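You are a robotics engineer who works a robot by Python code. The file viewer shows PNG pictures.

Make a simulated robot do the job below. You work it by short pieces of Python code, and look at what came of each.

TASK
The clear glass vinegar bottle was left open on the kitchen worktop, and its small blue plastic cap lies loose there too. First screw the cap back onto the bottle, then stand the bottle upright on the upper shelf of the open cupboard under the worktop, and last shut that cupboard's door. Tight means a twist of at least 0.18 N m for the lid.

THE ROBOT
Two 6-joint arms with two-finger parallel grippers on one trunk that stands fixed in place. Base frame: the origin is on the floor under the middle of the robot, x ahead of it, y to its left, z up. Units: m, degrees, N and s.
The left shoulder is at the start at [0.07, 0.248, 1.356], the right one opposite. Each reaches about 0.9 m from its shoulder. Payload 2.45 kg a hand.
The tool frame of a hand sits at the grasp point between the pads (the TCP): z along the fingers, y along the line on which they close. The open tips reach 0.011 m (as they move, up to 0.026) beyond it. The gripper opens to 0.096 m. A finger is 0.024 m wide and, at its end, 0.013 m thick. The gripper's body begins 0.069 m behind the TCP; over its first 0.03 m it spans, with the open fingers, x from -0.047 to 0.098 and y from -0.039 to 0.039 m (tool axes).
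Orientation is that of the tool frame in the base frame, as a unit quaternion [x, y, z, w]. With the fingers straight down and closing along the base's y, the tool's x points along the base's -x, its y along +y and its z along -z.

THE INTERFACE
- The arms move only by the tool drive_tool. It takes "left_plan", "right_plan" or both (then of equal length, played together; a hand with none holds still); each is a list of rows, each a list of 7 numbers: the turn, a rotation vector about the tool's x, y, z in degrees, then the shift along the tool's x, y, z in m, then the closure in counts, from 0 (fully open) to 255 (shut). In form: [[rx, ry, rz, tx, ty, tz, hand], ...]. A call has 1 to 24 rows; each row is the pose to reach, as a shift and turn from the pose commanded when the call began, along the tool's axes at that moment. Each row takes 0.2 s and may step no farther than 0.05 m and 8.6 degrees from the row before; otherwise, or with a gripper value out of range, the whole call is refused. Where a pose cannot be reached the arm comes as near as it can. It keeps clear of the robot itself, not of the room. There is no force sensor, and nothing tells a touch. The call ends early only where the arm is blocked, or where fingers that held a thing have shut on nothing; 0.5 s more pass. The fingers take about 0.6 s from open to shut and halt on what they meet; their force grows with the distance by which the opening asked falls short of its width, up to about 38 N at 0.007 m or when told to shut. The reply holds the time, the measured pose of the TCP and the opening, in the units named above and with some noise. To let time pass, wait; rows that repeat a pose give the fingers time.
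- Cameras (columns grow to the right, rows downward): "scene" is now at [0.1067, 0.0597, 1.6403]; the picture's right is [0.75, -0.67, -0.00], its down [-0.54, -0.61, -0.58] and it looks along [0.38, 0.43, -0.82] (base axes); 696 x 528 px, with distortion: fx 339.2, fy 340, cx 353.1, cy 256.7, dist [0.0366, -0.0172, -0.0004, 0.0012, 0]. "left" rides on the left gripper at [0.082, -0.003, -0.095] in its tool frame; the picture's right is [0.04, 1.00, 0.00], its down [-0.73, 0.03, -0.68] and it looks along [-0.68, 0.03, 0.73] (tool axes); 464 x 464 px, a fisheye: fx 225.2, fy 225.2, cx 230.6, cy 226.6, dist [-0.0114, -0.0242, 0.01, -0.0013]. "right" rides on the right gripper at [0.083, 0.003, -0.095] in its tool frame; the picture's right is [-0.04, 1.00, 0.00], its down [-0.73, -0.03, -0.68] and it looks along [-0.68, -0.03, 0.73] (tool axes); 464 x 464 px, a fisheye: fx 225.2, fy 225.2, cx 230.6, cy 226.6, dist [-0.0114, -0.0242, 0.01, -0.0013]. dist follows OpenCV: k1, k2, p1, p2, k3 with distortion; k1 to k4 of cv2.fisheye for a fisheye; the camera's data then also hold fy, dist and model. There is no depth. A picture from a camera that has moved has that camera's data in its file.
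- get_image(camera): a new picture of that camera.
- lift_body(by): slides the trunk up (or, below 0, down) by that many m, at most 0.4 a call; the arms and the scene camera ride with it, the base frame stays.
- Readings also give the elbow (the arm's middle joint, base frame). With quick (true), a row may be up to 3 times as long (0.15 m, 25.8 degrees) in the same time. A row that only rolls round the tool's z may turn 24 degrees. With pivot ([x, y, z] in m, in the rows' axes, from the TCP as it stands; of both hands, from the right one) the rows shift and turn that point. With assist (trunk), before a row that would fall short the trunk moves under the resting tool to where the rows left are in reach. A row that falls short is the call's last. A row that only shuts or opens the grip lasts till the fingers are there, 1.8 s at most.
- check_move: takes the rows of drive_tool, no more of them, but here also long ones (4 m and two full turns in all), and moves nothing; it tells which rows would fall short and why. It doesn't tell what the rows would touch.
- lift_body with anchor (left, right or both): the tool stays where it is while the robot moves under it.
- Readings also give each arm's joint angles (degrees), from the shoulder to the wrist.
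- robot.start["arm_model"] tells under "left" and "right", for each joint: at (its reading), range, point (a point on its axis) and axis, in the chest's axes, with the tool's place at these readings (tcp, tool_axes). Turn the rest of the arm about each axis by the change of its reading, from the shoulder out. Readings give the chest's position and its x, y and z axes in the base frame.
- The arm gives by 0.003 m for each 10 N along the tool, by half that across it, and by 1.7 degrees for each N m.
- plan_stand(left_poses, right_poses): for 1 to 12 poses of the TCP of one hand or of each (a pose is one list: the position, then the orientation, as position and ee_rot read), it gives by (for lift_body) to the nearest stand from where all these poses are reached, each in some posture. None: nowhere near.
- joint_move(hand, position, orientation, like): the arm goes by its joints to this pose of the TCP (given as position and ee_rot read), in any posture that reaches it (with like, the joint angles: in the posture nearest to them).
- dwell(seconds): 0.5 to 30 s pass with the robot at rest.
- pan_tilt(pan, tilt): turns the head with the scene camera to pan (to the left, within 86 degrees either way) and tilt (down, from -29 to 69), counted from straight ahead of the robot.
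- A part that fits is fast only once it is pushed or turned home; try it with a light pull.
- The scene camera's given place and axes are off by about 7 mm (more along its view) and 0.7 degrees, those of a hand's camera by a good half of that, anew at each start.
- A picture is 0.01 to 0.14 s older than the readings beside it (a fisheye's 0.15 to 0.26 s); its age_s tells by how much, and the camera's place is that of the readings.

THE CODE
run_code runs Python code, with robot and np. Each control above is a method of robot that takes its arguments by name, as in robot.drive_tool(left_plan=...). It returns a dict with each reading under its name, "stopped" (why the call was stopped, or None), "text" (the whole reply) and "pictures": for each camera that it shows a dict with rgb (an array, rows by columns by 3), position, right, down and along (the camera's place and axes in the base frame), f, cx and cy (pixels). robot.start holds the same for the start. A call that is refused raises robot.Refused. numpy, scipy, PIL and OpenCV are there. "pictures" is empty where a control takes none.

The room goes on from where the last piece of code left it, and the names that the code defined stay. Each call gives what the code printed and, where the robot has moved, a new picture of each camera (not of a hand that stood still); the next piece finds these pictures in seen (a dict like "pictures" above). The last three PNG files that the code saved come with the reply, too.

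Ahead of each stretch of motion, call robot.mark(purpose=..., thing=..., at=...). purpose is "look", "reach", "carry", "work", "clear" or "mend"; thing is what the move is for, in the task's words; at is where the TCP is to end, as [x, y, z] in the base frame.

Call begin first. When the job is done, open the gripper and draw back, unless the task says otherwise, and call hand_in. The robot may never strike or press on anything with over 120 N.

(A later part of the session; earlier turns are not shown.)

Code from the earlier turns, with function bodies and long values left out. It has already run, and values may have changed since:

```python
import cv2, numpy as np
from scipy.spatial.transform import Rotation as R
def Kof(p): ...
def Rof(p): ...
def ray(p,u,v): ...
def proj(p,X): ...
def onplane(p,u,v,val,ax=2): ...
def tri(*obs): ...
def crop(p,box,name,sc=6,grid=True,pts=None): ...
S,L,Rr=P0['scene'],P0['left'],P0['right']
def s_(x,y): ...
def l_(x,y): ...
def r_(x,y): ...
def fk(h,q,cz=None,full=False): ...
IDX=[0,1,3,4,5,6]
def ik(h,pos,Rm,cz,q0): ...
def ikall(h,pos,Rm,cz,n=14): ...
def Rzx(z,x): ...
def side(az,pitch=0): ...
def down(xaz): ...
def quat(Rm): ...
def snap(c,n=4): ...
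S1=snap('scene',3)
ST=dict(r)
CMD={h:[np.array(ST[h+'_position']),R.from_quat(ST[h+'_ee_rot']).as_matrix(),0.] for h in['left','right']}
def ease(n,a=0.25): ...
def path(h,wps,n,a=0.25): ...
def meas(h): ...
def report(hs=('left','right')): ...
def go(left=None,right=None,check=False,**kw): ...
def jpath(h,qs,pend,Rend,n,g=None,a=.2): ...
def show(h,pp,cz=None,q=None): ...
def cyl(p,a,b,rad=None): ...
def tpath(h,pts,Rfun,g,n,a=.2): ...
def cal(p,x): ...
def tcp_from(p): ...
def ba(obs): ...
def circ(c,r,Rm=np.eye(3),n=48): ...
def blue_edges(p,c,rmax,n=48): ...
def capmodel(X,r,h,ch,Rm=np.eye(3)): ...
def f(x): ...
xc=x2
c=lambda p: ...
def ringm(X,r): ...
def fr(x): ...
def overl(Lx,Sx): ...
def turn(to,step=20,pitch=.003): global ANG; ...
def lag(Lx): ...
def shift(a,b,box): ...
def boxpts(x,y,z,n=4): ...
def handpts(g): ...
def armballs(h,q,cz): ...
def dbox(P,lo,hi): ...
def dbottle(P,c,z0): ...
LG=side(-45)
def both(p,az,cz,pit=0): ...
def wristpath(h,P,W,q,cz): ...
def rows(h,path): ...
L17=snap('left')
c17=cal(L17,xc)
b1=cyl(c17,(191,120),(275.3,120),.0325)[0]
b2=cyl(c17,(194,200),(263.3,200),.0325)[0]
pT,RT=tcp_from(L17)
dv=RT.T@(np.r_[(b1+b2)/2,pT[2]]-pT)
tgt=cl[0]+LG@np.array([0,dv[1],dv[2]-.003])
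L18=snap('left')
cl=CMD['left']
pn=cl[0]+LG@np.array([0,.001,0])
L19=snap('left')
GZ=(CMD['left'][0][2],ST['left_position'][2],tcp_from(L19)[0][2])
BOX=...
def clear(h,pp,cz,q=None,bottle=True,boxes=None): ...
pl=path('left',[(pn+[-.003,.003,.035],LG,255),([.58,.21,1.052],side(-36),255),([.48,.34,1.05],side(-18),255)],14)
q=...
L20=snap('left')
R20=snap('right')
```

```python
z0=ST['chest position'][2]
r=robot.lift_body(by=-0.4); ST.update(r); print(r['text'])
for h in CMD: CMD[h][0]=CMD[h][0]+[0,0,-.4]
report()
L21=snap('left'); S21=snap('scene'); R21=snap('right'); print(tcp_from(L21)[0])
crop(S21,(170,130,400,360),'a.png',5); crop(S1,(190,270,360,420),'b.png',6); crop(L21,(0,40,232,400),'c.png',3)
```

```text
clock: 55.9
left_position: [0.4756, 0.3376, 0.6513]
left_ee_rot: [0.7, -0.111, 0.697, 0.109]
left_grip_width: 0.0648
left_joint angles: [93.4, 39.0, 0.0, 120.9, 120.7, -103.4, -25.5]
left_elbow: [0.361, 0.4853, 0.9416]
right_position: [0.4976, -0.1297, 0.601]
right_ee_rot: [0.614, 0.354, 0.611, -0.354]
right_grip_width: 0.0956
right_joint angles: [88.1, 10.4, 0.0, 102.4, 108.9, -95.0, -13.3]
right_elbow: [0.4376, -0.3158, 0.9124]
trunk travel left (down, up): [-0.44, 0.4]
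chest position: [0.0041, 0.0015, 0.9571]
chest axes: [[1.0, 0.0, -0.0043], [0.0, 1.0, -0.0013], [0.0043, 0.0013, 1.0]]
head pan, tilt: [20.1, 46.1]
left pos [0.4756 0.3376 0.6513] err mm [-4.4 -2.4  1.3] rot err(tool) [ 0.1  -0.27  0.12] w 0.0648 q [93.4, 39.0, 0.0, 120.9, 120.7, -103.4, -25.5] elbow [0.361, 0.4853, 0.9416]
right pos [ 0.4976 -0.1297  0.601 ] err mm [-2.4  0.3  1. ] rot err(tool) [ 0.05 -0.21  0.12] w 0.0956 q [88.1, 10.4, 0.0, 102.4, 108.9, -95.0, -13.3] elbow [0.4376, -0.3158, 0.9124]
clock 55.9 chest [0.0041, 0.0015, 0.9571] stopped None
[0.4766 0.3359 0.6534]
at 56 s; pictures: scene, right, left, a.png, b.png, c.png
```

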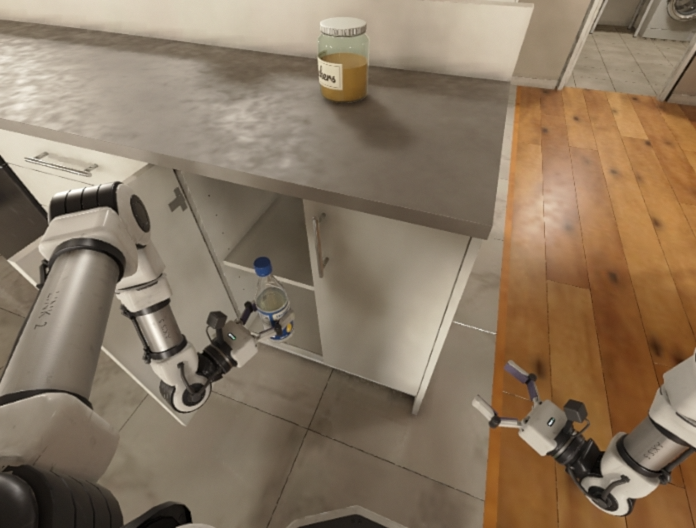

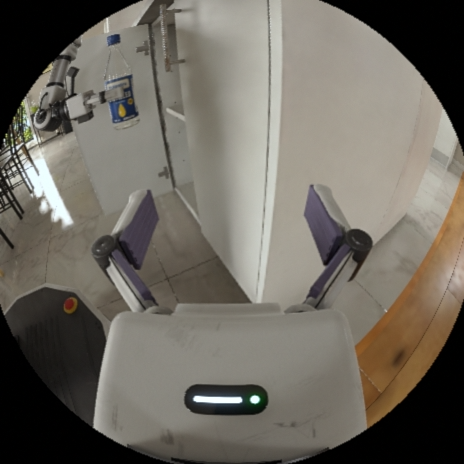

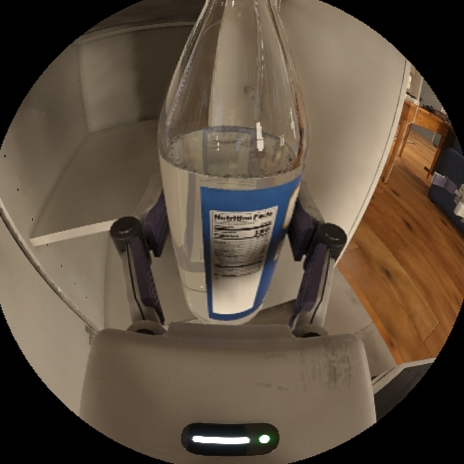

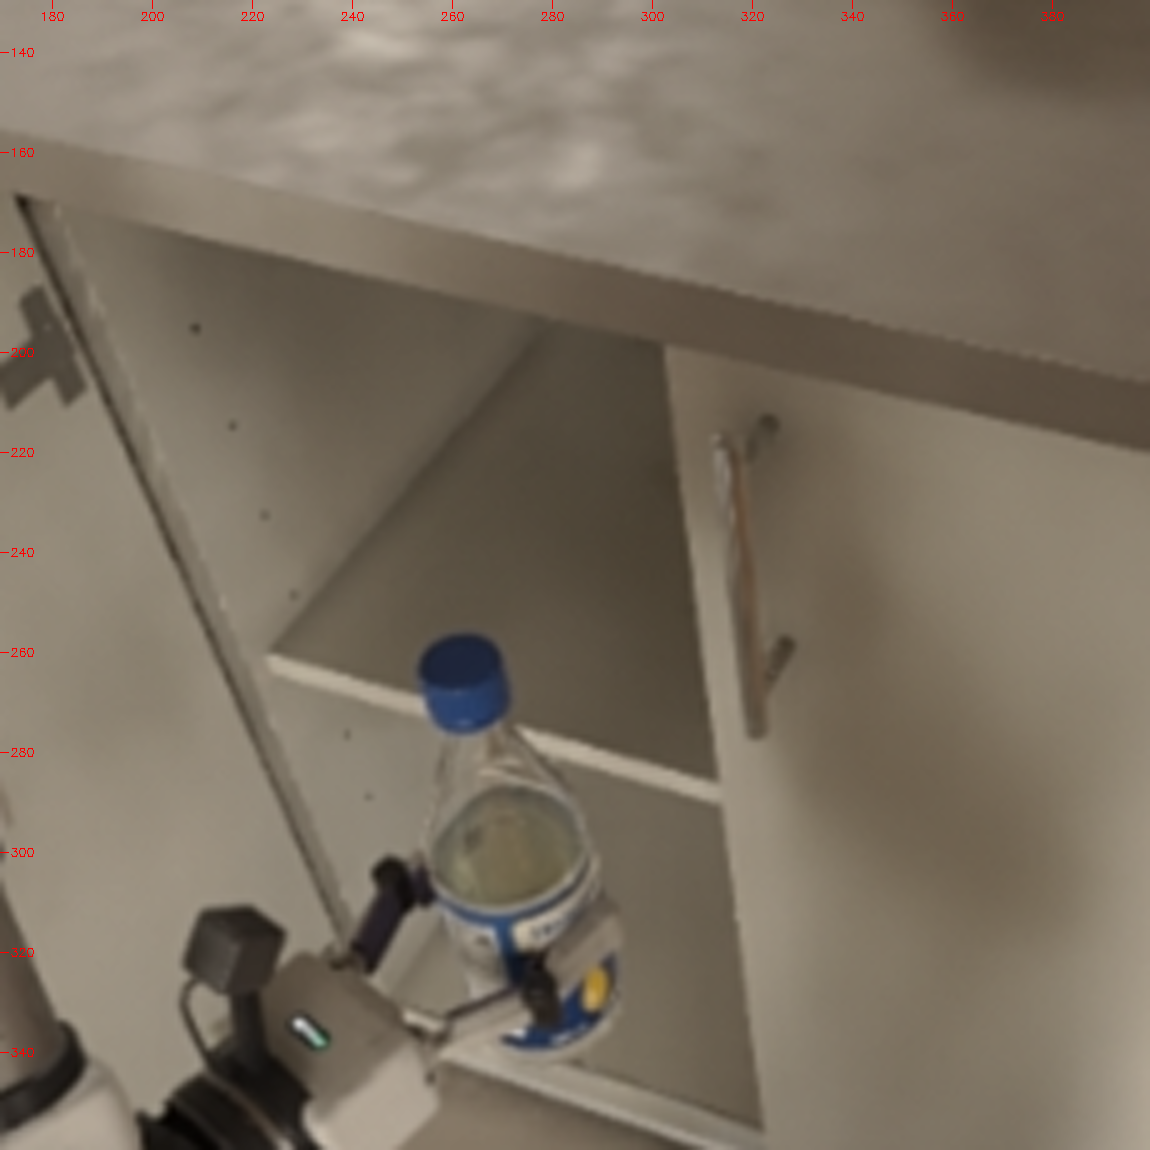

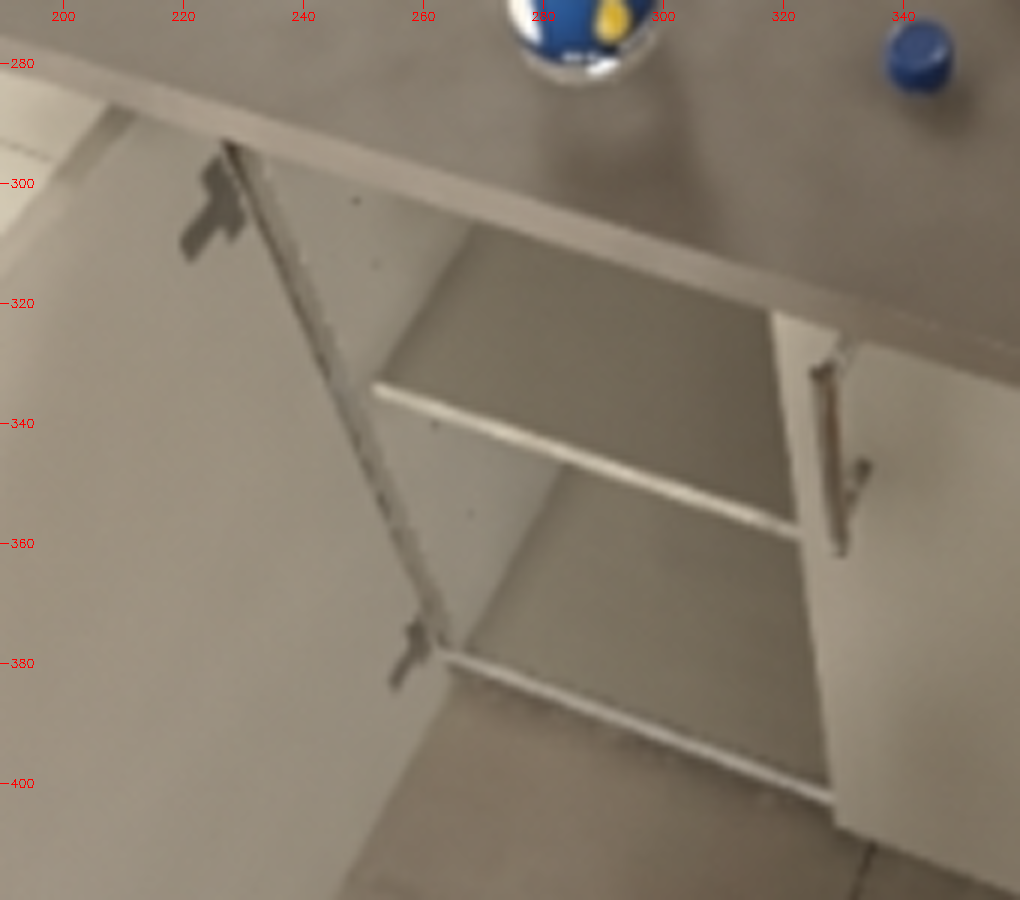

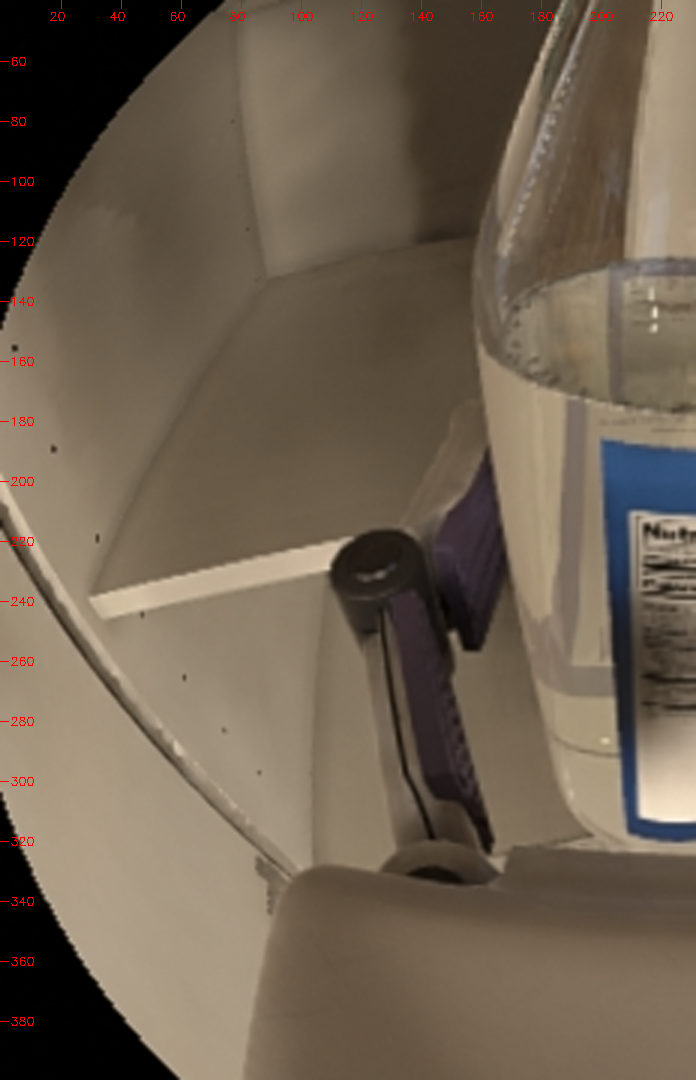

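```python
c21=cal(L21,xc)
def sc_(p): q=dict(p); q['cx']=p['cx']-1.2; q['cy']=p['cy']+1.6; return q
print('shelf corner',tri((S21,222.9,260.3),(S1,251.5,333.2),(c21,29.2,238.8),(cal(L,xc),266.75,131)))
print('shelf corner',tri((sc_(S21),222.9,260.3),(sc_(S1),251.5,333.2),(c21,29.2,238.8)),tri((c21,29.2,238.8),(cal(L,xc),266.75,131)))
print('holes',tri((sc_(S21),228.3,248.5),(c21,32,219)),tri((sc_(S21),222.5,232.5),(c21,17.3,189.2)),tri((sc_(S21),216,214.7),(c21,4.4,155.5)))
pT,RT=tcp_from(L21); print('cap top predicted',proj(S21,pT+RT@[.144,0,.003]),'seen',(261.7,262))
print('back corner',onplane(c21,88.5,132,.622,1),'ceiling',onplane(c21,79,44,.622,1))
print('edge',onplane(c21,115,218.7,.645,0),onplane(sc_(S21),313,286,.645,0))
print('closed door edge',onplane(sc_(S21),302.5,198.5,.603,0),onplane(sc_(S21),322.5,355,.603,0))
print('handle',tri((sc_(S21),320.8,277),(sc_(S1),329.5,362)),tri((sc_(S21),326.8,258.5),(sc_(S1),333.3,347)))
crop(R21,(100,0,220,200),'a.png',5,pts=proj(R21,[[.645,.622,.523],[.645,.5,.523],pT-[0,0,.093],pT+[0,0,.144]]))
```

```text
shelf corner (array([0.6473, 0.6213, 0.5266]), [0.0049, 0.0072, 0.0034, 0.0088])
shelf corner (array([0.6499, 0.6229, 0.5255]), [0.0007, 0.002, 0.0027]) (array([0.6544, 0.6202, 0.525 ]), [0.0024, 0.0024])
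holes (array([0.688 , 0.6244, 0.5376]), [0.0023, 0.0023]) (array([0.6885, 0.6243, 0.6013]), [0.0023, 0.0023]) (array([0.69  , 0.625 , 0.6646]), [0.0025, 0.0025])
cap top predicted [[262.5709 259.562 ]] seen (261.7, 262)
back corner [1.1645 0.622  0.527 ] ceiling [1.1855 0.622  0.8571]
edge [0.645  0.4477 0.5318] [0.645  0.3305 0.5353]
closed door edge [0.603  0.3034 0.8607] [0.603  0.304  0.2435]
handle (array([0.5754, 0.2665, 0.6751]), [0.0001, 0.0001]) (array([0.6191, 0.2704, 0.6903]), [0.0006, 0.0006])
at 56 s; pictures: a.png
```

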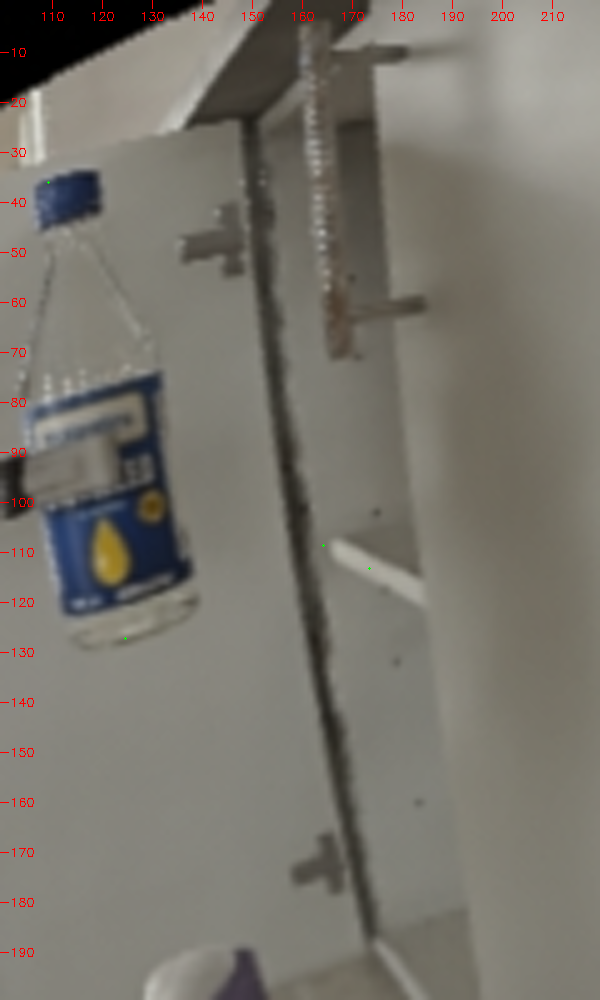

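```python
pl=path('left',[([.53,.41,.65],side(-11),255),([.585,.447,.65],side(-7),255),([.65,.46,.648],side(-5),255),([.715,.462,.64],side(-5),255),([.728,.462,.623],side(-5),255)],14)
go(left=pl,check=True); r=go(left=pl)
L22=snap('left'); S22=snap('scene'); R22=snap('right'); lag(L22); print(shift(L19,L22,(190,190,280,310)))
crop(S22,(220,170,350,300),'a.png',7)
```

```text
every row is in reach
left pos [0.725  0.4626 0.6236] err mm [-3.   0.6  0.6] rot err(tool) [-0.27 -0.15 -0.25] w 0.0648 q [87.9, 26.8, 0.0, 69.8, 146.8, -75.1, 10.9] elbow [0.4012, 0.4165, 0.9122]
clock 59.8 chest [0.0048, 0.0013, 0.9569] stopped None
tcp [0.7256 0.4602 0.6253] d mm [-2.4 -1.8  2.3] rot [-0.27 -0.06 -0.29]
[-0.16  0.09]
at 60 s; pictures: scene, left, a.png
```

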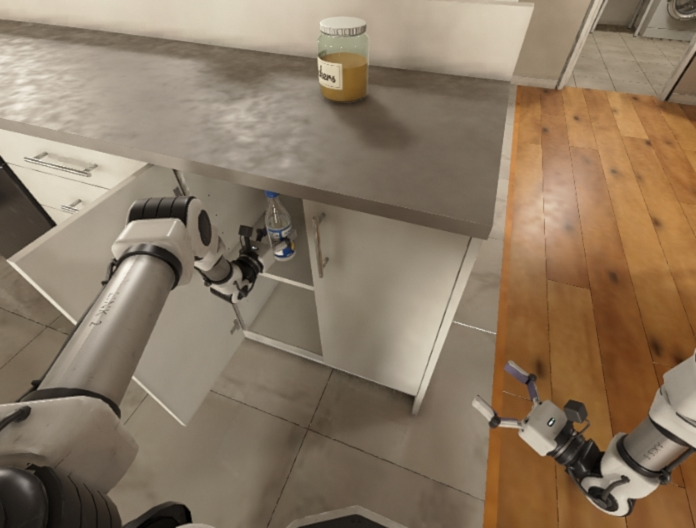

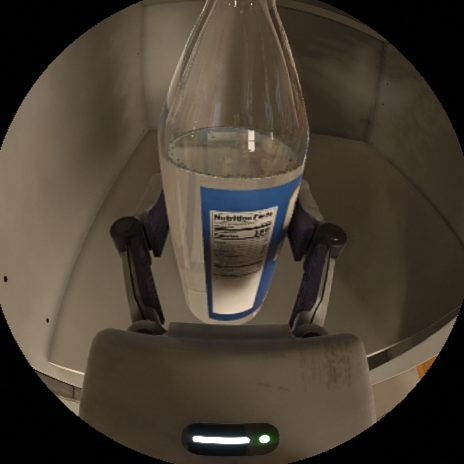

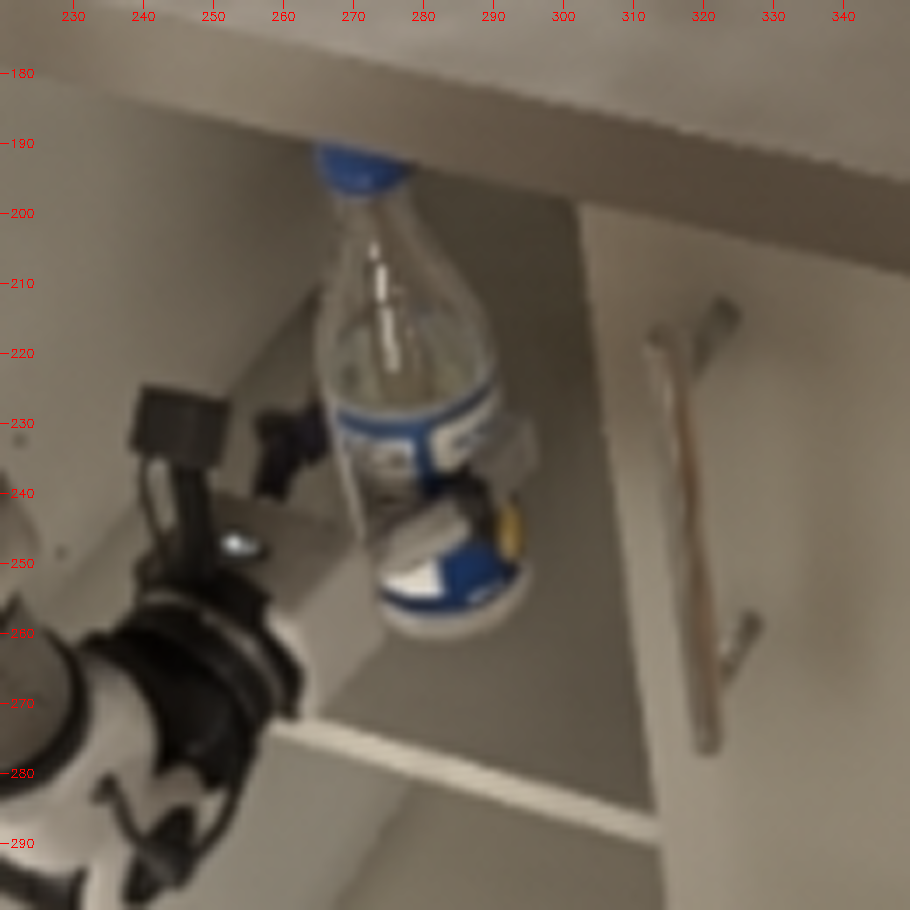

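```python
c22=cal(L22,xc); print(tri((c21,29.2,238.8),(c22,47,361)),tri((c21,32,219),(c22,47,320.3)))
cl=CMD['left']
r=go(left=[(cl[0]-[0,0,dz],cl[1],255) for dz in(.003,.006,.008)])
L23=snap('left'); lag(L23); print(shift(L22,L23,(190,190,280,310)))
```

```text
(array([0.6541, 0.6241, 0.5239]), [0.0009, 0.0009]) (array([0.6921, 0.6255, 0.5354]), [0.0005, 0.0005])
left pos [0.7237 0.4607 0.6164] err mm [-4.3 -1.3  1.4] rot err(tool) [-0.11 -0.15 -0.25] w 0.0648 q [86.5, 26.3, 0.0, 68.3, 147.3, -75.2, 11.4] elbow [0.4079, 0.416, 0.9021]
clock 60.9 chest [0.0048, 0.0013, 0.9569] stopped None
tcp [0.726  0.4599 0.6168] d mm [-2.  -2.1  1.8] rot [-0.17  0.05 -0.31]
[ 0.04 -0.02]
at 61 s; pictures: scene, left
```

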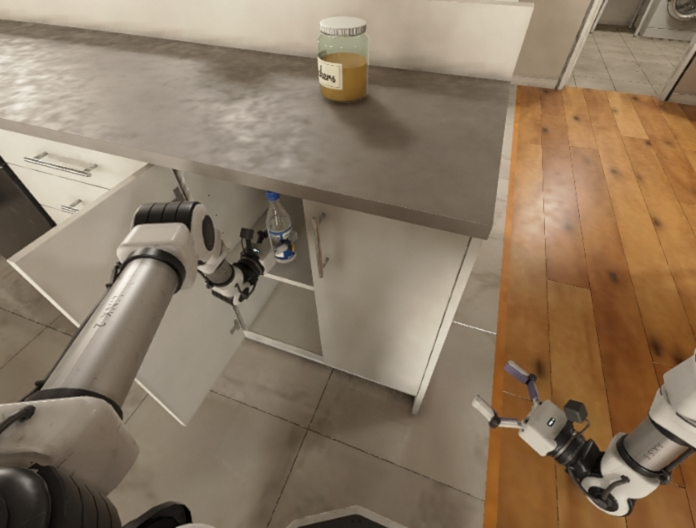

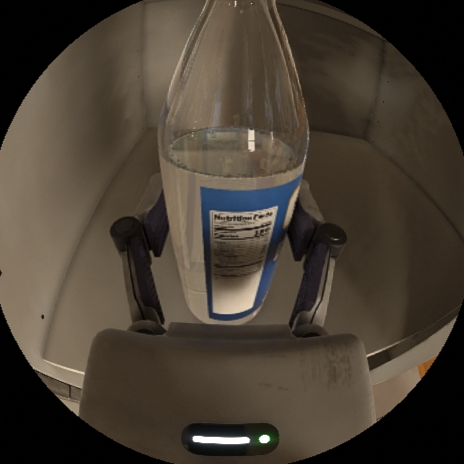

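```python
cl=CMD['left']
r=go(left=[(cl[0]-[0,0,dz],cl[1],255) for dz in(.002,.004)])
L24=snap('left'); lag(L24); print(shift(L23,L24,(190,190,280,310)))
```

```text
left pos [0.7237 0.461  0.6161] err mm [-4.3 -1.   5.1] rot err(tool) [-0.11  0.09 -0.24] w 0.0648 q [85.9, 26.2, 0.0, 67.5, 147.5, -75.1, 11.7] elbow [0.406, 0.4144, 0.9034]
clock 61.5 chest [0.0035, -0.0001, 0.9555] stopped None
tcp [0.7261 0.4594 0.617 ] d mm [-1.9 -2.6  6. ] rot [-0.13  0.21 -0.21]
[-0.03  0.  ]
at 62 s; pictures: scene, right, left
```

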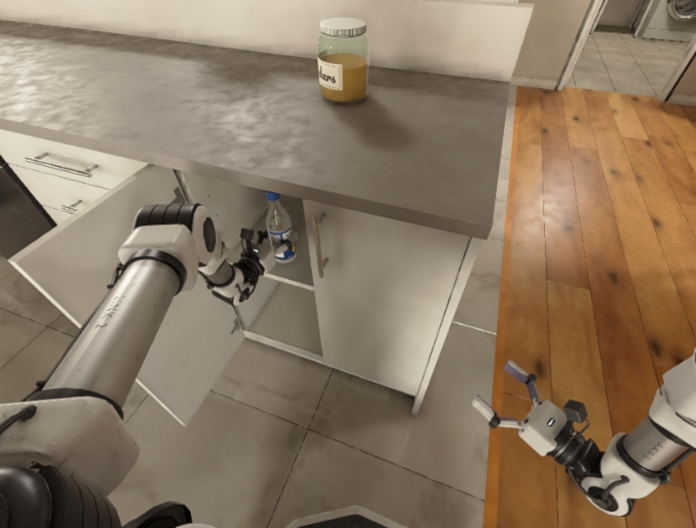

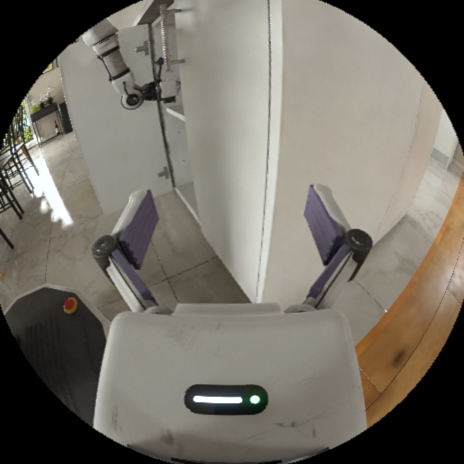

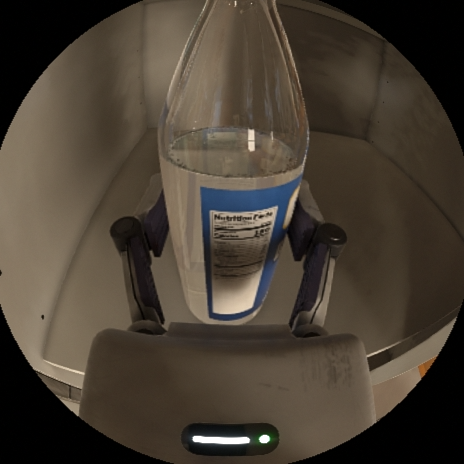

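```python
S24=snap('scene'); R24=snap('right')
crop(S24,(0,140,260,440),'a.png',4); crop(S1,(120,280,280,470),'b.png',5); crop(R20,(60,110,220,290),'c.png',5)
BOX['door']=([.29,.62,.14],[.62,.642,.885]); BOX['lhandle']=([.33,.64,.67],[.345,.688,.855])
q=np.array(ST['left_joint angles'])
for p,a in[([.6,.473,.615],-5),([.5,.44,.61],-10),([.42,.40,.6],-15),([.33,.39,.6],-20),([.26,.42,.6],-25),([.22,.5,.6],-28),([.215,.58,.6],-28),([.225,.66,.6],-28),([.28,.695,.6],-28),([.33,.68,.6],-28)]:
    q=clear('left',[(np.array(p),side(a),255)],.956,q,bottle=False); print('   ',fk('left',q,.956,True)[2][[3,4,5]].round(2).tolist())
```

```text
[0.6   0.473 0.615] [ 90.  37.  91. 138. -90.  -0.] 0.000 {'door': (0.094, 0.066)}
    [[0.37, 0.47, 0.93], [0.4, 0.49, 0.83], [0.39, 0.49, 0.62]]
[0.5  0.44 0.61] [  88.   44.  105.  125. -100.  -12.] 0.000 {'door': (0.115, 0.03), 'lhandle': (0.137, 0.06)}
    [[0.34, 0.51, 0.92], [0.34, 0.51, 0.81], [0.3, 0.48, 0.61]]
[0.42 0.4  0.6 ] [  82.   46.  112.  114. -108.  -23.] 0.000 {'door': (0.143, 0.017), 'lhandle': (0.171, 0.042)}
    [[0.33, 0.52, 0.89], [0.3, 0.51, 0.79], [0.22, 0.45, 0.6]]
[0.33 0.39 0.6 ] [  74.   53.  116.   98. -111.  -33.] 0.000 {'door': (0.163, -0.012), 'lhandle': (0.197, 0.02)}
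    [[0.28, 0.55, 0.86], [0.24, 0.53, 0.77], [0.14, 0.46, 0.6]]
[0.26 0.42 0.6 ] [  69.   63.  112.   83. -108.  -32.] 0.000 {'door': (0.154, -0.004), 'lhandle': (0.195, 0.041)}
    [[0.22, 0.58, 0.87], [0.18, 0.58, 0.77], [0.07, 0.51, 0.6]]
[0.22 0.5  0.6 ] [  68.   74.   98.   74. -107.  -19.] 0.000 {'door': (0.114, 0.049)}
    [[0.16, 0.61, 0.89], [0.12, 0.63, 0.79], [0.04, 0.6, 0.6]]
[0.215 0.58  0.6  ] [  63.   74.   83.   79. -115.   -5.] 0.000 {'door': (0.06, 0.054)}
    [[0.15, 0.61, 0.88], [0.12, 0.65, 0.79], [0.03, 0.68, 0.6]]
[0.225 0.66  0.6  ] [  62.   75.   68.   85. -115.   10.] 0.016 {'door': (0.04, 0.062)}
    [[0.14, 0.61, 0.88], [0.12, 0.67, 0.8], [0.04, 0.75, 0.62]]
[0.28  0.695 0.6  ] [  59.   70.   57.   97. -115.   21.] 0.015 {'door': (0.028, 0.039), 'lhandle': (0.062, 0.083)}
    [[0.17, 0.6, 0.86], [0.16, 0.68, 0.79], [0.1, 0.78, 0.62]]
[0.33 0.68 0.6 ] [  59.   65.   54.  102. -115.   24.] 0.001 {'door': (0.013, 0.018), 'lhandle': (0.057, 0.062)}
    [[0.19, 0.59, 0.85], [0.19, 0.66, 0.78], [0.15, 0.78, 0.6]]
at 62 s; pictures: a.png, b.png, c.png
```

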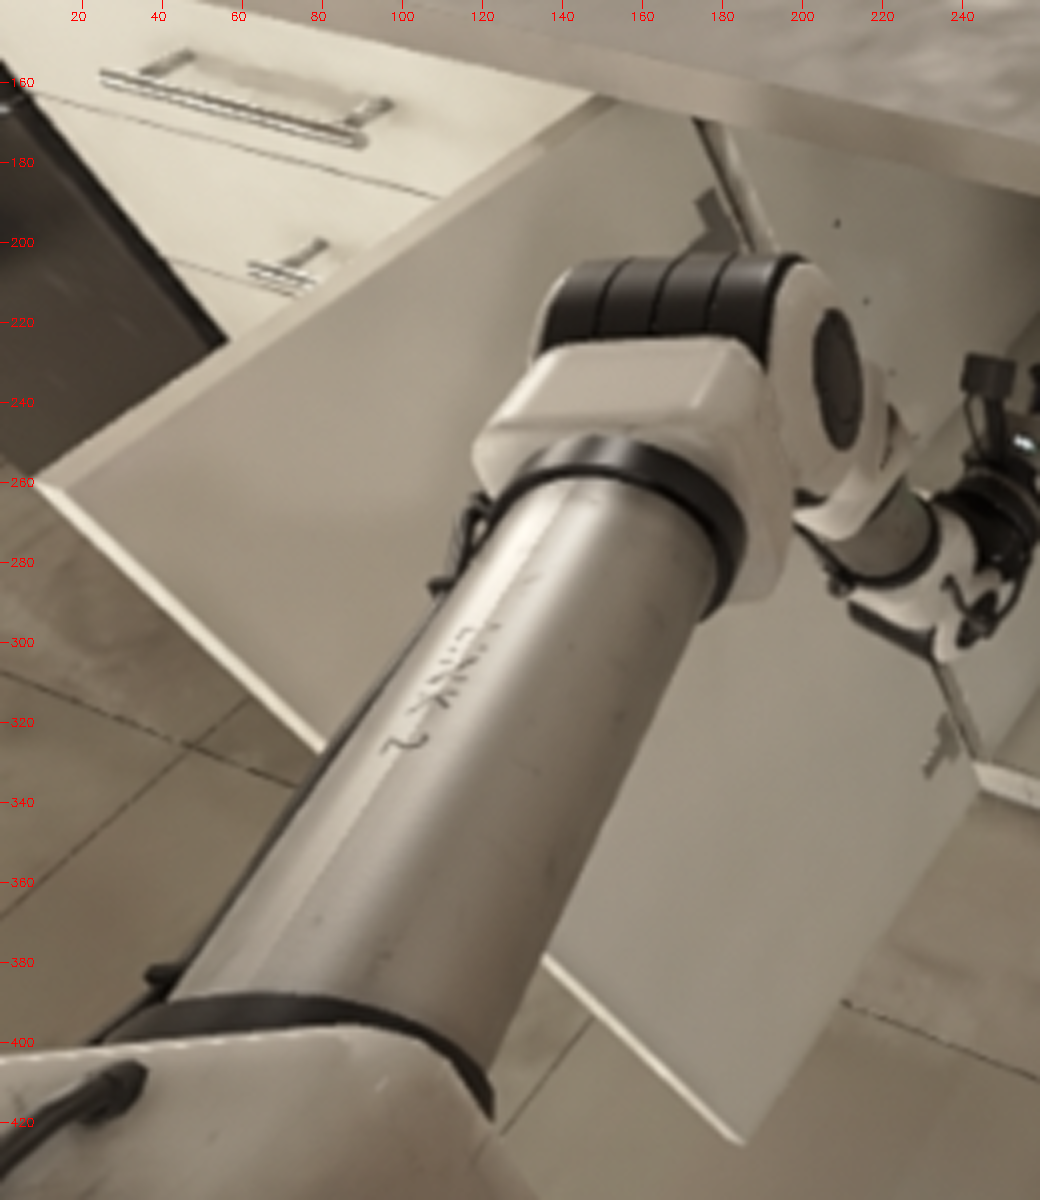

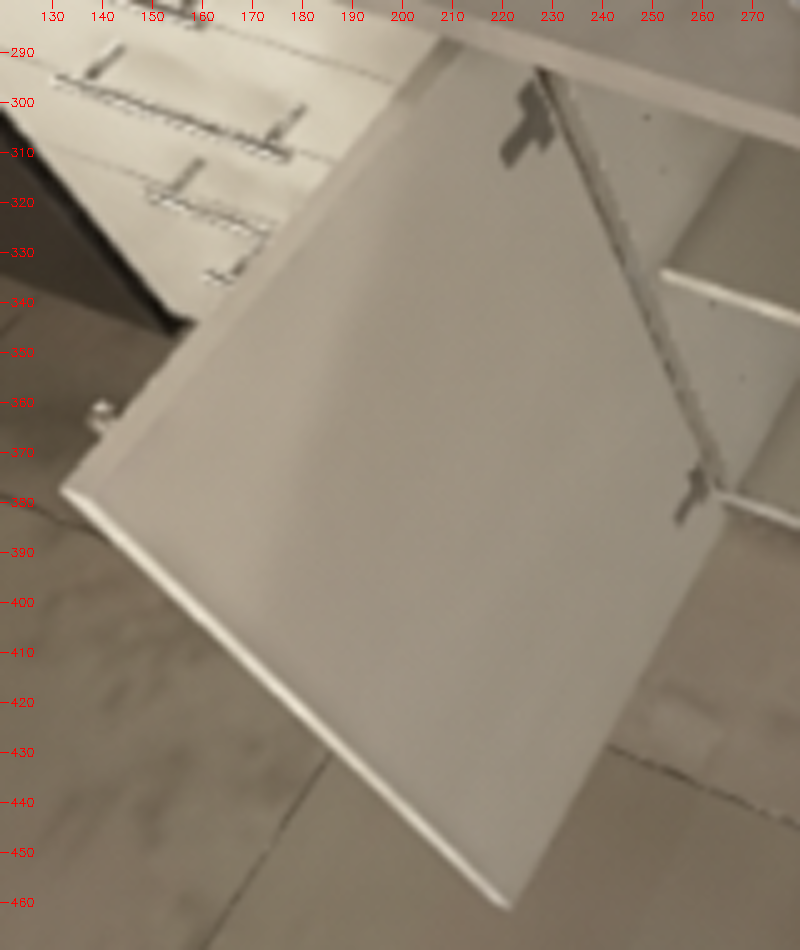

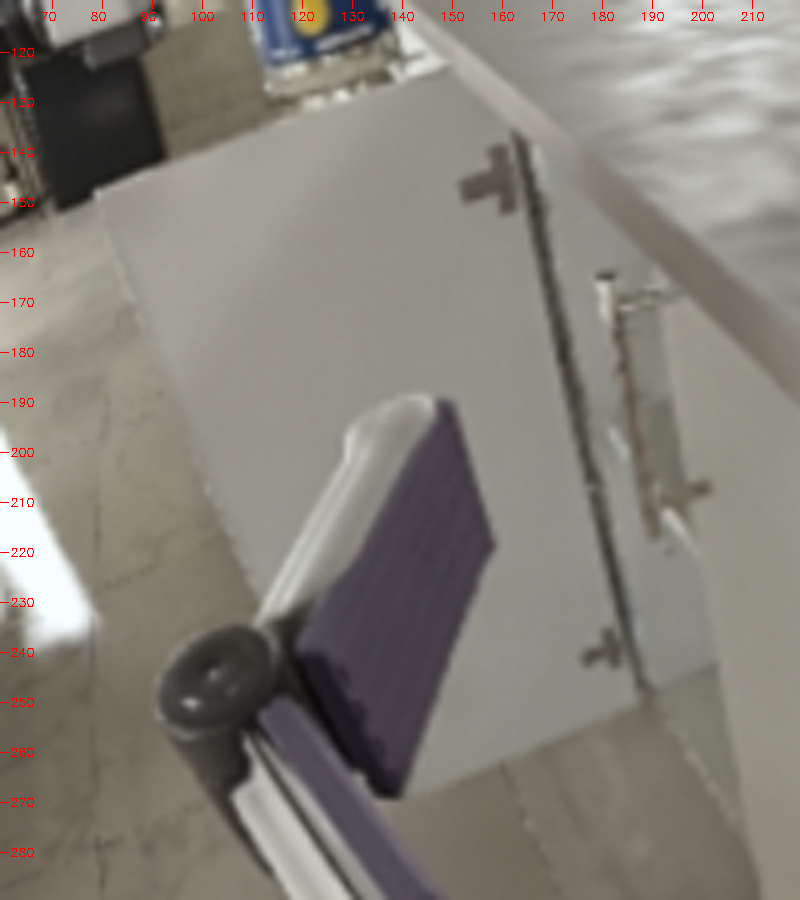

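```python
print('outer top',tri((sc_(S24),7.75,260.5),(sc_(S1),131.5,377.1),(cal(L,xc),311.25,41.75)))
print('inner top',tri((sc_(S24),15.75,262.25),(sc_(S1),136.7,378.3),(cal(L,xc),306,40.5)))
print('inner bottom',tri((sc_(S24),186,425.25),(sc_(S1),221.9,461.1),(cal(L,xc),262.25,50.5)))
print('closed door corner',tri((sc_(S1),328.5,406.5),(cal(L,xc),201,103)),'carcass front',onplane(c21,30,252,.624,1),onplane(c21,60,289,.624,1))
H=np.array([.622,.632,0])
def doorR(th): return R.from_euler('z',th,degrees=True).as_matrix()
def todoor(P,th): return (np.atleast_2d(P)-H)@doorR(th)+H
def fromdoor(p,th): return doorR(th)@(np.array(p)-H)+H
def ori(az,pit,roll): return side(az,pit)@R.from_euler('z',roll,degrees=True).as_matrix()
FIX={k:BOX[k] for k in('top','rdoor','rhandle','wall','shelf','rail')}
def ev(p,Rm,th,q,g=255,cz=.956):
    q,e=ik('left',p,Rm,cz,q); F,Bd=handpts(g); F=F@Rm.T+p; Bd=Bd@Rm.T+p; bl=armballs('left',q,cz); C=np.array([b[0] for b in bl]); rr=np.array([b[1] for b in bl])
    dd=lambda P:np.minimum(dbox(todoor(P,th),*BOX['door']),dbox(todoor(P,th),*BOX['lhandle']))
    df=lambda P:np.min([dbox(P,*b) for b in FIX.values()],0)
    return q,e,dd(F).min(),min(dd(Bd).min(),df(Bd).min()),min((dd(C)-rr).min(),(df(C)-rr).min()),df(F).min()
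def pushpose(th,Rm,z,rad=.255,off=0.):
    p=fromdoor([H[0]-rad,.70,z],th)-.026*Rm[:,2]; F=handpts(255)[0]@Rm.T+p; gap=todoor(F,th)[:,1].min()-.642
    return p-(gap-off)*doorR(th)[:,1]
for pit in(20,35,50):
  for roll in(0,-45):
    for az0,az1 in((-25,-15),(-45,-15),(-60,-15)):
        q=np.array([80,70,0,60,90,-100,0.]); o=[]
        for th in(0,20,45,70,90):
            Rm=ori(az0+(az1-az0)*th/90,pit,roll); q,e,f_,b_,a_,_=ev(pushpose(th,Rm,.61),Rm,th,q); o.append((round(float(e),3),round(float(b_),3),round(float(a_),3),int(q[5])))
        print(pit,roll,az0,o)
```

```text
outer top (array([0.2945, 0.6407, 0.8738]), [0.0035, 0.0028, 0.0063])
inner top (array([0.2958, 0.6278, 0.8732]), [0.0026, 0.0022, 0.0047])
inner bottom (array([0.2977, 0.6218, 0.1541]), [0.0053, 0.0057, 0.0111])
closed door corner (array([0.6203, 0.3129, 0.1682]), [0.0041, 0.0041]) carcass front [0.6368 0.624  0.5099] [0.6379 0.624  0.3973]
20 0 -25 [(0.022, 0.007, 0.114, -69), (0.043, 0.005, 0.119, -62), (0.021, 0.004, 0.111, -41), (0.0, 0.009, 0.122, -65), (0.0, 0.023, 0.125, -68)]
20 0 -45 [(0.0, 0.004, 0.053, -88), (0.026, 0.005, 0.119, -65), (0.02, 0.006, 0.115, -39), (0.0, 0.011, 0.124, -60), (0.0, 0.023, 0.125, -68)]
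20 0 -60 [(0.0, 0.006, 0.005, -110), (0.008, 0.004, 0.12, -68), (0.014, 0.008, 0.119, -40), (0.0, 0.014, 0.127, -58), (0.0, 0.023, 0.125, -68)]
20 -45 -25 [(0.021, 0.024, 0.115, -69), (0.042, 0.021, 0.12, -62), (0.02, 0.026, 0.109, -41), (0.0, 0.035, 0.124, -65), (0.0, 0.045, 0.124, -67)]
20 -45 -45 [(0.0, 0.021, 0.052, -89), (0.026, 0.024, 0.119, -64), (0.019, 0.028, 0.114, -38), (0.0, 0.037, 0.126, -60), (0.0, 0.045, 0.124, -67)]
20 -45 -60 [(0.0, 0.024, 0.005, -110), (0.008, 0.026, 0.118, -67), (0.014, 0.032, 0.12, -40), (0.0, 0.039, 0.128, -58), (0.0, 0.045, 0.124, -67)]
35 0 -25 [(0.052, -0.007, 0.1, -61), (0.078, -0.007, 0.098, -50), (0.049, -0.006, 0.068, -24), (0.0, 0.0, 0.097, -41), (0.0, 0.006, 0.11, -46)]
35 0 -45 [(0.017, -0.007, 0.093, -69), (0.056, -0.007, 0.106, -57), (0.048, -0.006, 0.078, -17), (0.0, 0.002, 0.099, -36), (0.0, 0.006, 0.11, -46)]
35 0 -60 [(0.0, -0.007, 0.056, -81), (0.036, -0.007, 0.107, -62), (0.04, -0.002, 0.087, -24), (0.0, 0.003, 0.102, 32), (0.054, 0.006, 0.17, 35)]
35 -45 -25 [(0.051, 0.004, 0.101, -62), (0.078, -0.001, 0.097, -50), (0.048, 0.006, 0.066, -23), (0.0, 0.019, 0.1, -40), (0.0, 0.018, 0.109, -46)]
35 -45 -45 [(0.017, -0.0, 0.092, -69), (0.056, 0.003, 0.103, -56), (0.048, 0.013, 0.078, -17), (0.0, 0.021, 0.102, -35), (0.0, 0.018, 0.109, -46)]
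35 -45 -60 [(0.0, 0.003, 0.059, -79), (0.036, 0.01, 0.106, -61), (0.041, 0.017, 0.089, -25), (0.0, 0.023, 0.104, 31), (0.054, 0.018, 0.17, 35)]
50 0 -25 [(0.069, -0.011, 0.062, -56), (0.097, -0.008, 0.053, -41), (0.057, -0.01, 0.019, -23), (0.0, -0.01, 0.059, 24), (0.0, -0.01, 0.071, 25)]
50 0 -45 [(0.036, -0.008, 0.059, -65), (0.073, -0.008, 0.072, -52), (0.047, -0.01, 0.012, -25), (0.0, -0.009, 0.061, 20), (0.0, -0.01, 0.071, 25)]
50 0 -60 [(0.012, -0.008, 0.051, -70), (0.053, -0.011, 0.073, -58), (0.041, -0.011, 0.031, -28), (0.0, -0.011, 0.064, 16), (0.0, -0.01, 0.071, 25)]
50 -45 -25 [(0.069, -0.006, 0.062, -56), (0.097, -0.005, 0.049, -40), (0.047, -0.006, -0.001, 29), (0.002, 0.004, 0.064, 24), (0.052, -0.01, 0.058, 15)]
50 -45 -45 [(0.037, -0.005, 0.057, -65), (0.073, -0.007, 0.069, -51), (0.053, -0.002, 0.04, -16), (0.001, 0.003, 0.066, 19), (0.052, -0.01, 0.058, 15)]
50 -45 -60 [(0.013, -0.007, 0.05, -70), (0.053, -0.004, 0.074, -58), (0.044, 0.001, 0.043, -26), (0.002, -0.001, 0.068, 16), (0.052, -0.01, 0.058, 15)]
at 62 s; pictures: none, as the robot has not moved
```

```python
BOX['door']=([.294,.622,.15],[.625,.642,.878]); H=np.array([.627,.632,0])
for cz,pit in((1.056,20),(1.056,25),(1.08,25),(1.08,30)):
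  for roll in(-45,-75):
    for az0,az1 in((-35,-15),(-45,-20)):
        q=np.array([80,70,0,60,90,-100,0.]); o=[]
        for th in(0,15,30,45,70,90):
            Rm=ori(az0+(az1-az0)*th/90,pit,roll); q,e,f_,b_,a_,_=ev(pushpose(th,Rm,.595,.27),Rm,th,q,cz=cz); o.append('%.3f b%.3f a%.3f %s'%(e,b_,a_,q[[1,3,5]].round(0)))
        print(cz,pit,roll,az0,' | '.join(o))
```

```text
1.056 20 -45 -35 0.000 b0.032 a0.027 [  58.   41. -101.] | 0.000 b0.028 a0.031 [ 62.  70. -90.] | 0.000 b0.025 a0.076 [ 60.  86. -83.] | 0.000 b0.026 a0.087 [ 53.  96. -82.] | 0.000 b0.032 a0.088 [ 35.  99. -83.] | 0.000 b0.041 a0.096 [ 25.  90. -76.]
1.056 20 -45 -45 0.001 b0.028 a0.058 [  55.   10. -105.] | 0.045 b0.026 a0.085 [  49.    2. -106.] | 0.085 b0.026 a0.098 [  44.    2. -106.] | 0.112 b0.029 a0.113 [  38.    2. -102.] | 0.126 b0.035 a0.141 [ 29.   2. -90.] | 0.109 b0.038 a0.096 [ 23.   2. -74.]
1.056 20 -75 -35 0.000 b0.035 a0.027 [  58.   42. -101.] | 0.000 b0.032 a0.031 [ 62.  70. -90.] | 0.000 b0.032 a0.077 [ 60.  86. -83.] | 0.000 b0.034 a0.089 [ 53.  96. -82.] | 0.000 b0.037 a0.087 [ 35.  99. -83.] | 0.000 b0.044 a0.097 [ 25.  90. -76.]
1.056 20 -75 -45 0.001 b0.032 a0.058 [  55.   10. -105.] | 0.045 b0.032 a0.086 [  49.    2. -106.] | 0.085 b0.034 a0.099 [  44.    2. -106.] | 0.112 b0.034 a0.114 [  38.    2. -102.] | 0.126 b0.039 a0.142 [ 29.   2. -90.] | 0.110 b0.042 a0.098 [ 24.   2. -75.]
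1.056 25 -45 -35 0.000 b0.024 a0.027 [ 61.  49. -94.] | 0.000 b0.020 a0.062 [ 66.  74. -80.] | 0.000 b0.018 a0.092 [ 64.  90. -72.] | 0.000 b0.020 a0.097 [ 56.  99. -73.] | 0.000 b0.027 a0.093 [ 37. 101. -76.] | 0.000 b0.035 a0.093 [ 25.  93. -70.]
1.056 25 -45 -45 0.000 b0.020 a0.024 [  58.   32. -101.] | 0.000 b0.018 a0.044 [ 63.  67. -84.] | 0.000 b0.019 a0.088 [ 63.  85. -73.] | 0.000 b0.023 a0.104 [ 57.  95. -70.] | 0.000 b0.030 a0.103 [ 39.  98. -73.] | 0.000 b0.029 a0.095 [ 27.  90. -68.]
1.056 25 -75 -35 0.000 b0.028 a0.027 [ 61.  49. -94.] | 0.000 b0.026 a0.062 [ 66.  74. -80.] | 0.000 b0.027 a0.093 [ 65.  90. -72.] | 0.000 b0.027 a0.099 [ 56.  99. -73.] | 0.000 b0.031 a0.092 [ 37. 101. -76.] | 0.000 b0.038 a0.094 [ 25.  93. -70.]
1.056 25 -75 -45 0.000 b0.026 a0.025 [  58.   31. -101.] | 0.000 b0.026 a0.044 [ 63.  66. -84.] | 0.000 b0.028 a0.089 [ 63.  84. -73.] | 0.000 b0.027 a0.103 [ 57.  95. -70.] | 0.000 b0.034 a0.103 [ 39.  98. -73.] | 0.000 b0.037 a0.096 [ 27.  90. -68.]
1.08 25 -45 -35 0.000 b0.024 a0.026 [ 57.  41. -96.] | 0.000 b0.020 a0.040 [ 60.  69. -85.] | 0.000 b0.018 a0.071 [ 58.  86. -78.] | 0.000 b0.020 a0.081 [ 51.  95. -78.] | 0.000 b0.027 a0.085 [ 34.  97. -78.] | 0.000 b0.035 a0.093 [ 24.  88. -71.]
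1.08 25 -45 -45 0.001 b0.020 a0.053 [  54.   10. -101.] | 0.045 b0.018 a0.081 [  49.    2. -102.] | 0.084 b0.019 a0.096 [  43.    2. -102.] | 0.110 b0.023 a0.112 [ 37.   2. -98.] | 0.123 b0.030 a0.141 [ 29.   2. -85.] | 0.106 b0.029 a0.093 [ 23.   2. -70.]
1.08 25 -75 -35 0.000 b0.028 a0.026 [ 57.  41. -96.] | 0.000 b0.026 a0.040 [ 60.  69. -85.] | 0.000 b0.027 a0.072 [ 59.  86. -79.] | 0.000 b0.027 a0.083 [ 51.  95. -78.] | 0.000 b0.031 a0.085 [ 34.  97. -78.] | 0.000 b0.038 a0.094 [ 24.  88. -71.]
1.08 25 -75 -45 0.001 b0.026 a0.053 [  54.   10. -101.] | 0.044 b0.026 a0.082 [  49.    2. -102.] | 0.083 b0.028 a0.097 [  43.    2. -102.] | 0.110 b0.027 a0.112 [ 37.   2. -98.] | 0.123 b0.034 a0.141 [ 29.   2. -86.] | 0.107 b0.037 a0.095 [ 23.   2. -70.]
1.08 30 -45 -35 0.000 b0.017 a0.020 [ 60.  48. -89.] | 0.000 b0.012 a0.064 [ 64.  74. -75.] | 0.000 b0.010 a0.080 [ 62.  89. -68.] | 0.000 b0.014 a0.087 [ 53.  98. -69.] | 0.000 b0.021 a0.085 [ 35. 100. -71.] | 0.000 b0.027 a0.090 [ 24.  90. -64.]
1.08 30 -45 -45 0.000 b0.013 a0.018 [ 57.  32. -96.] | 0.000 b0.010 a0.053 [ 62.  66. -79.] | 0.000 b0.013 a0.078 [ 61.  84. -69.] | 0.000 b0.016 a0.094 [ 54.  94. -66.] | 0.000 b0.024 a0.095 [ 37.  97. -68.] | 0.000 b0.021 a0.091 [ 26.  88. -63.]
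1.08 30 -75 -35 0.000 b0.022 a0.020 [ 60.  48. -89.] | 0.000 b0.019 a0.065 [ 64.  74. -75.] | 0.000 b0.021 a0.082 [ 62.  89. -68.] | 0.000 b0.021 a0.088 [ 54.  98. -69.] | 0.000 b0.026 a0.085 [ 35. 100. -71.] | 0.000 b0.033 a0.090 [ 24.  91. -65.]
1.08 30 -75 -45 0.000 b0.020 a0.019 [ 57.  32. -96.] | 0.000 b0.020 a0.053 [ 62.  66. -80.] | 0.000 b0.022 a0.079 [ 61.  84. -69.] | 0.000 b0.021 a0.093 [ 54.  94. -66.] | 0.000 b0.028 a0.095 [ 37.  97. -68.] | 0.000 b0.031 a0.092 [ 26.  88. -63.]
at 62 s; pictures: none, as the robot has not moved
```

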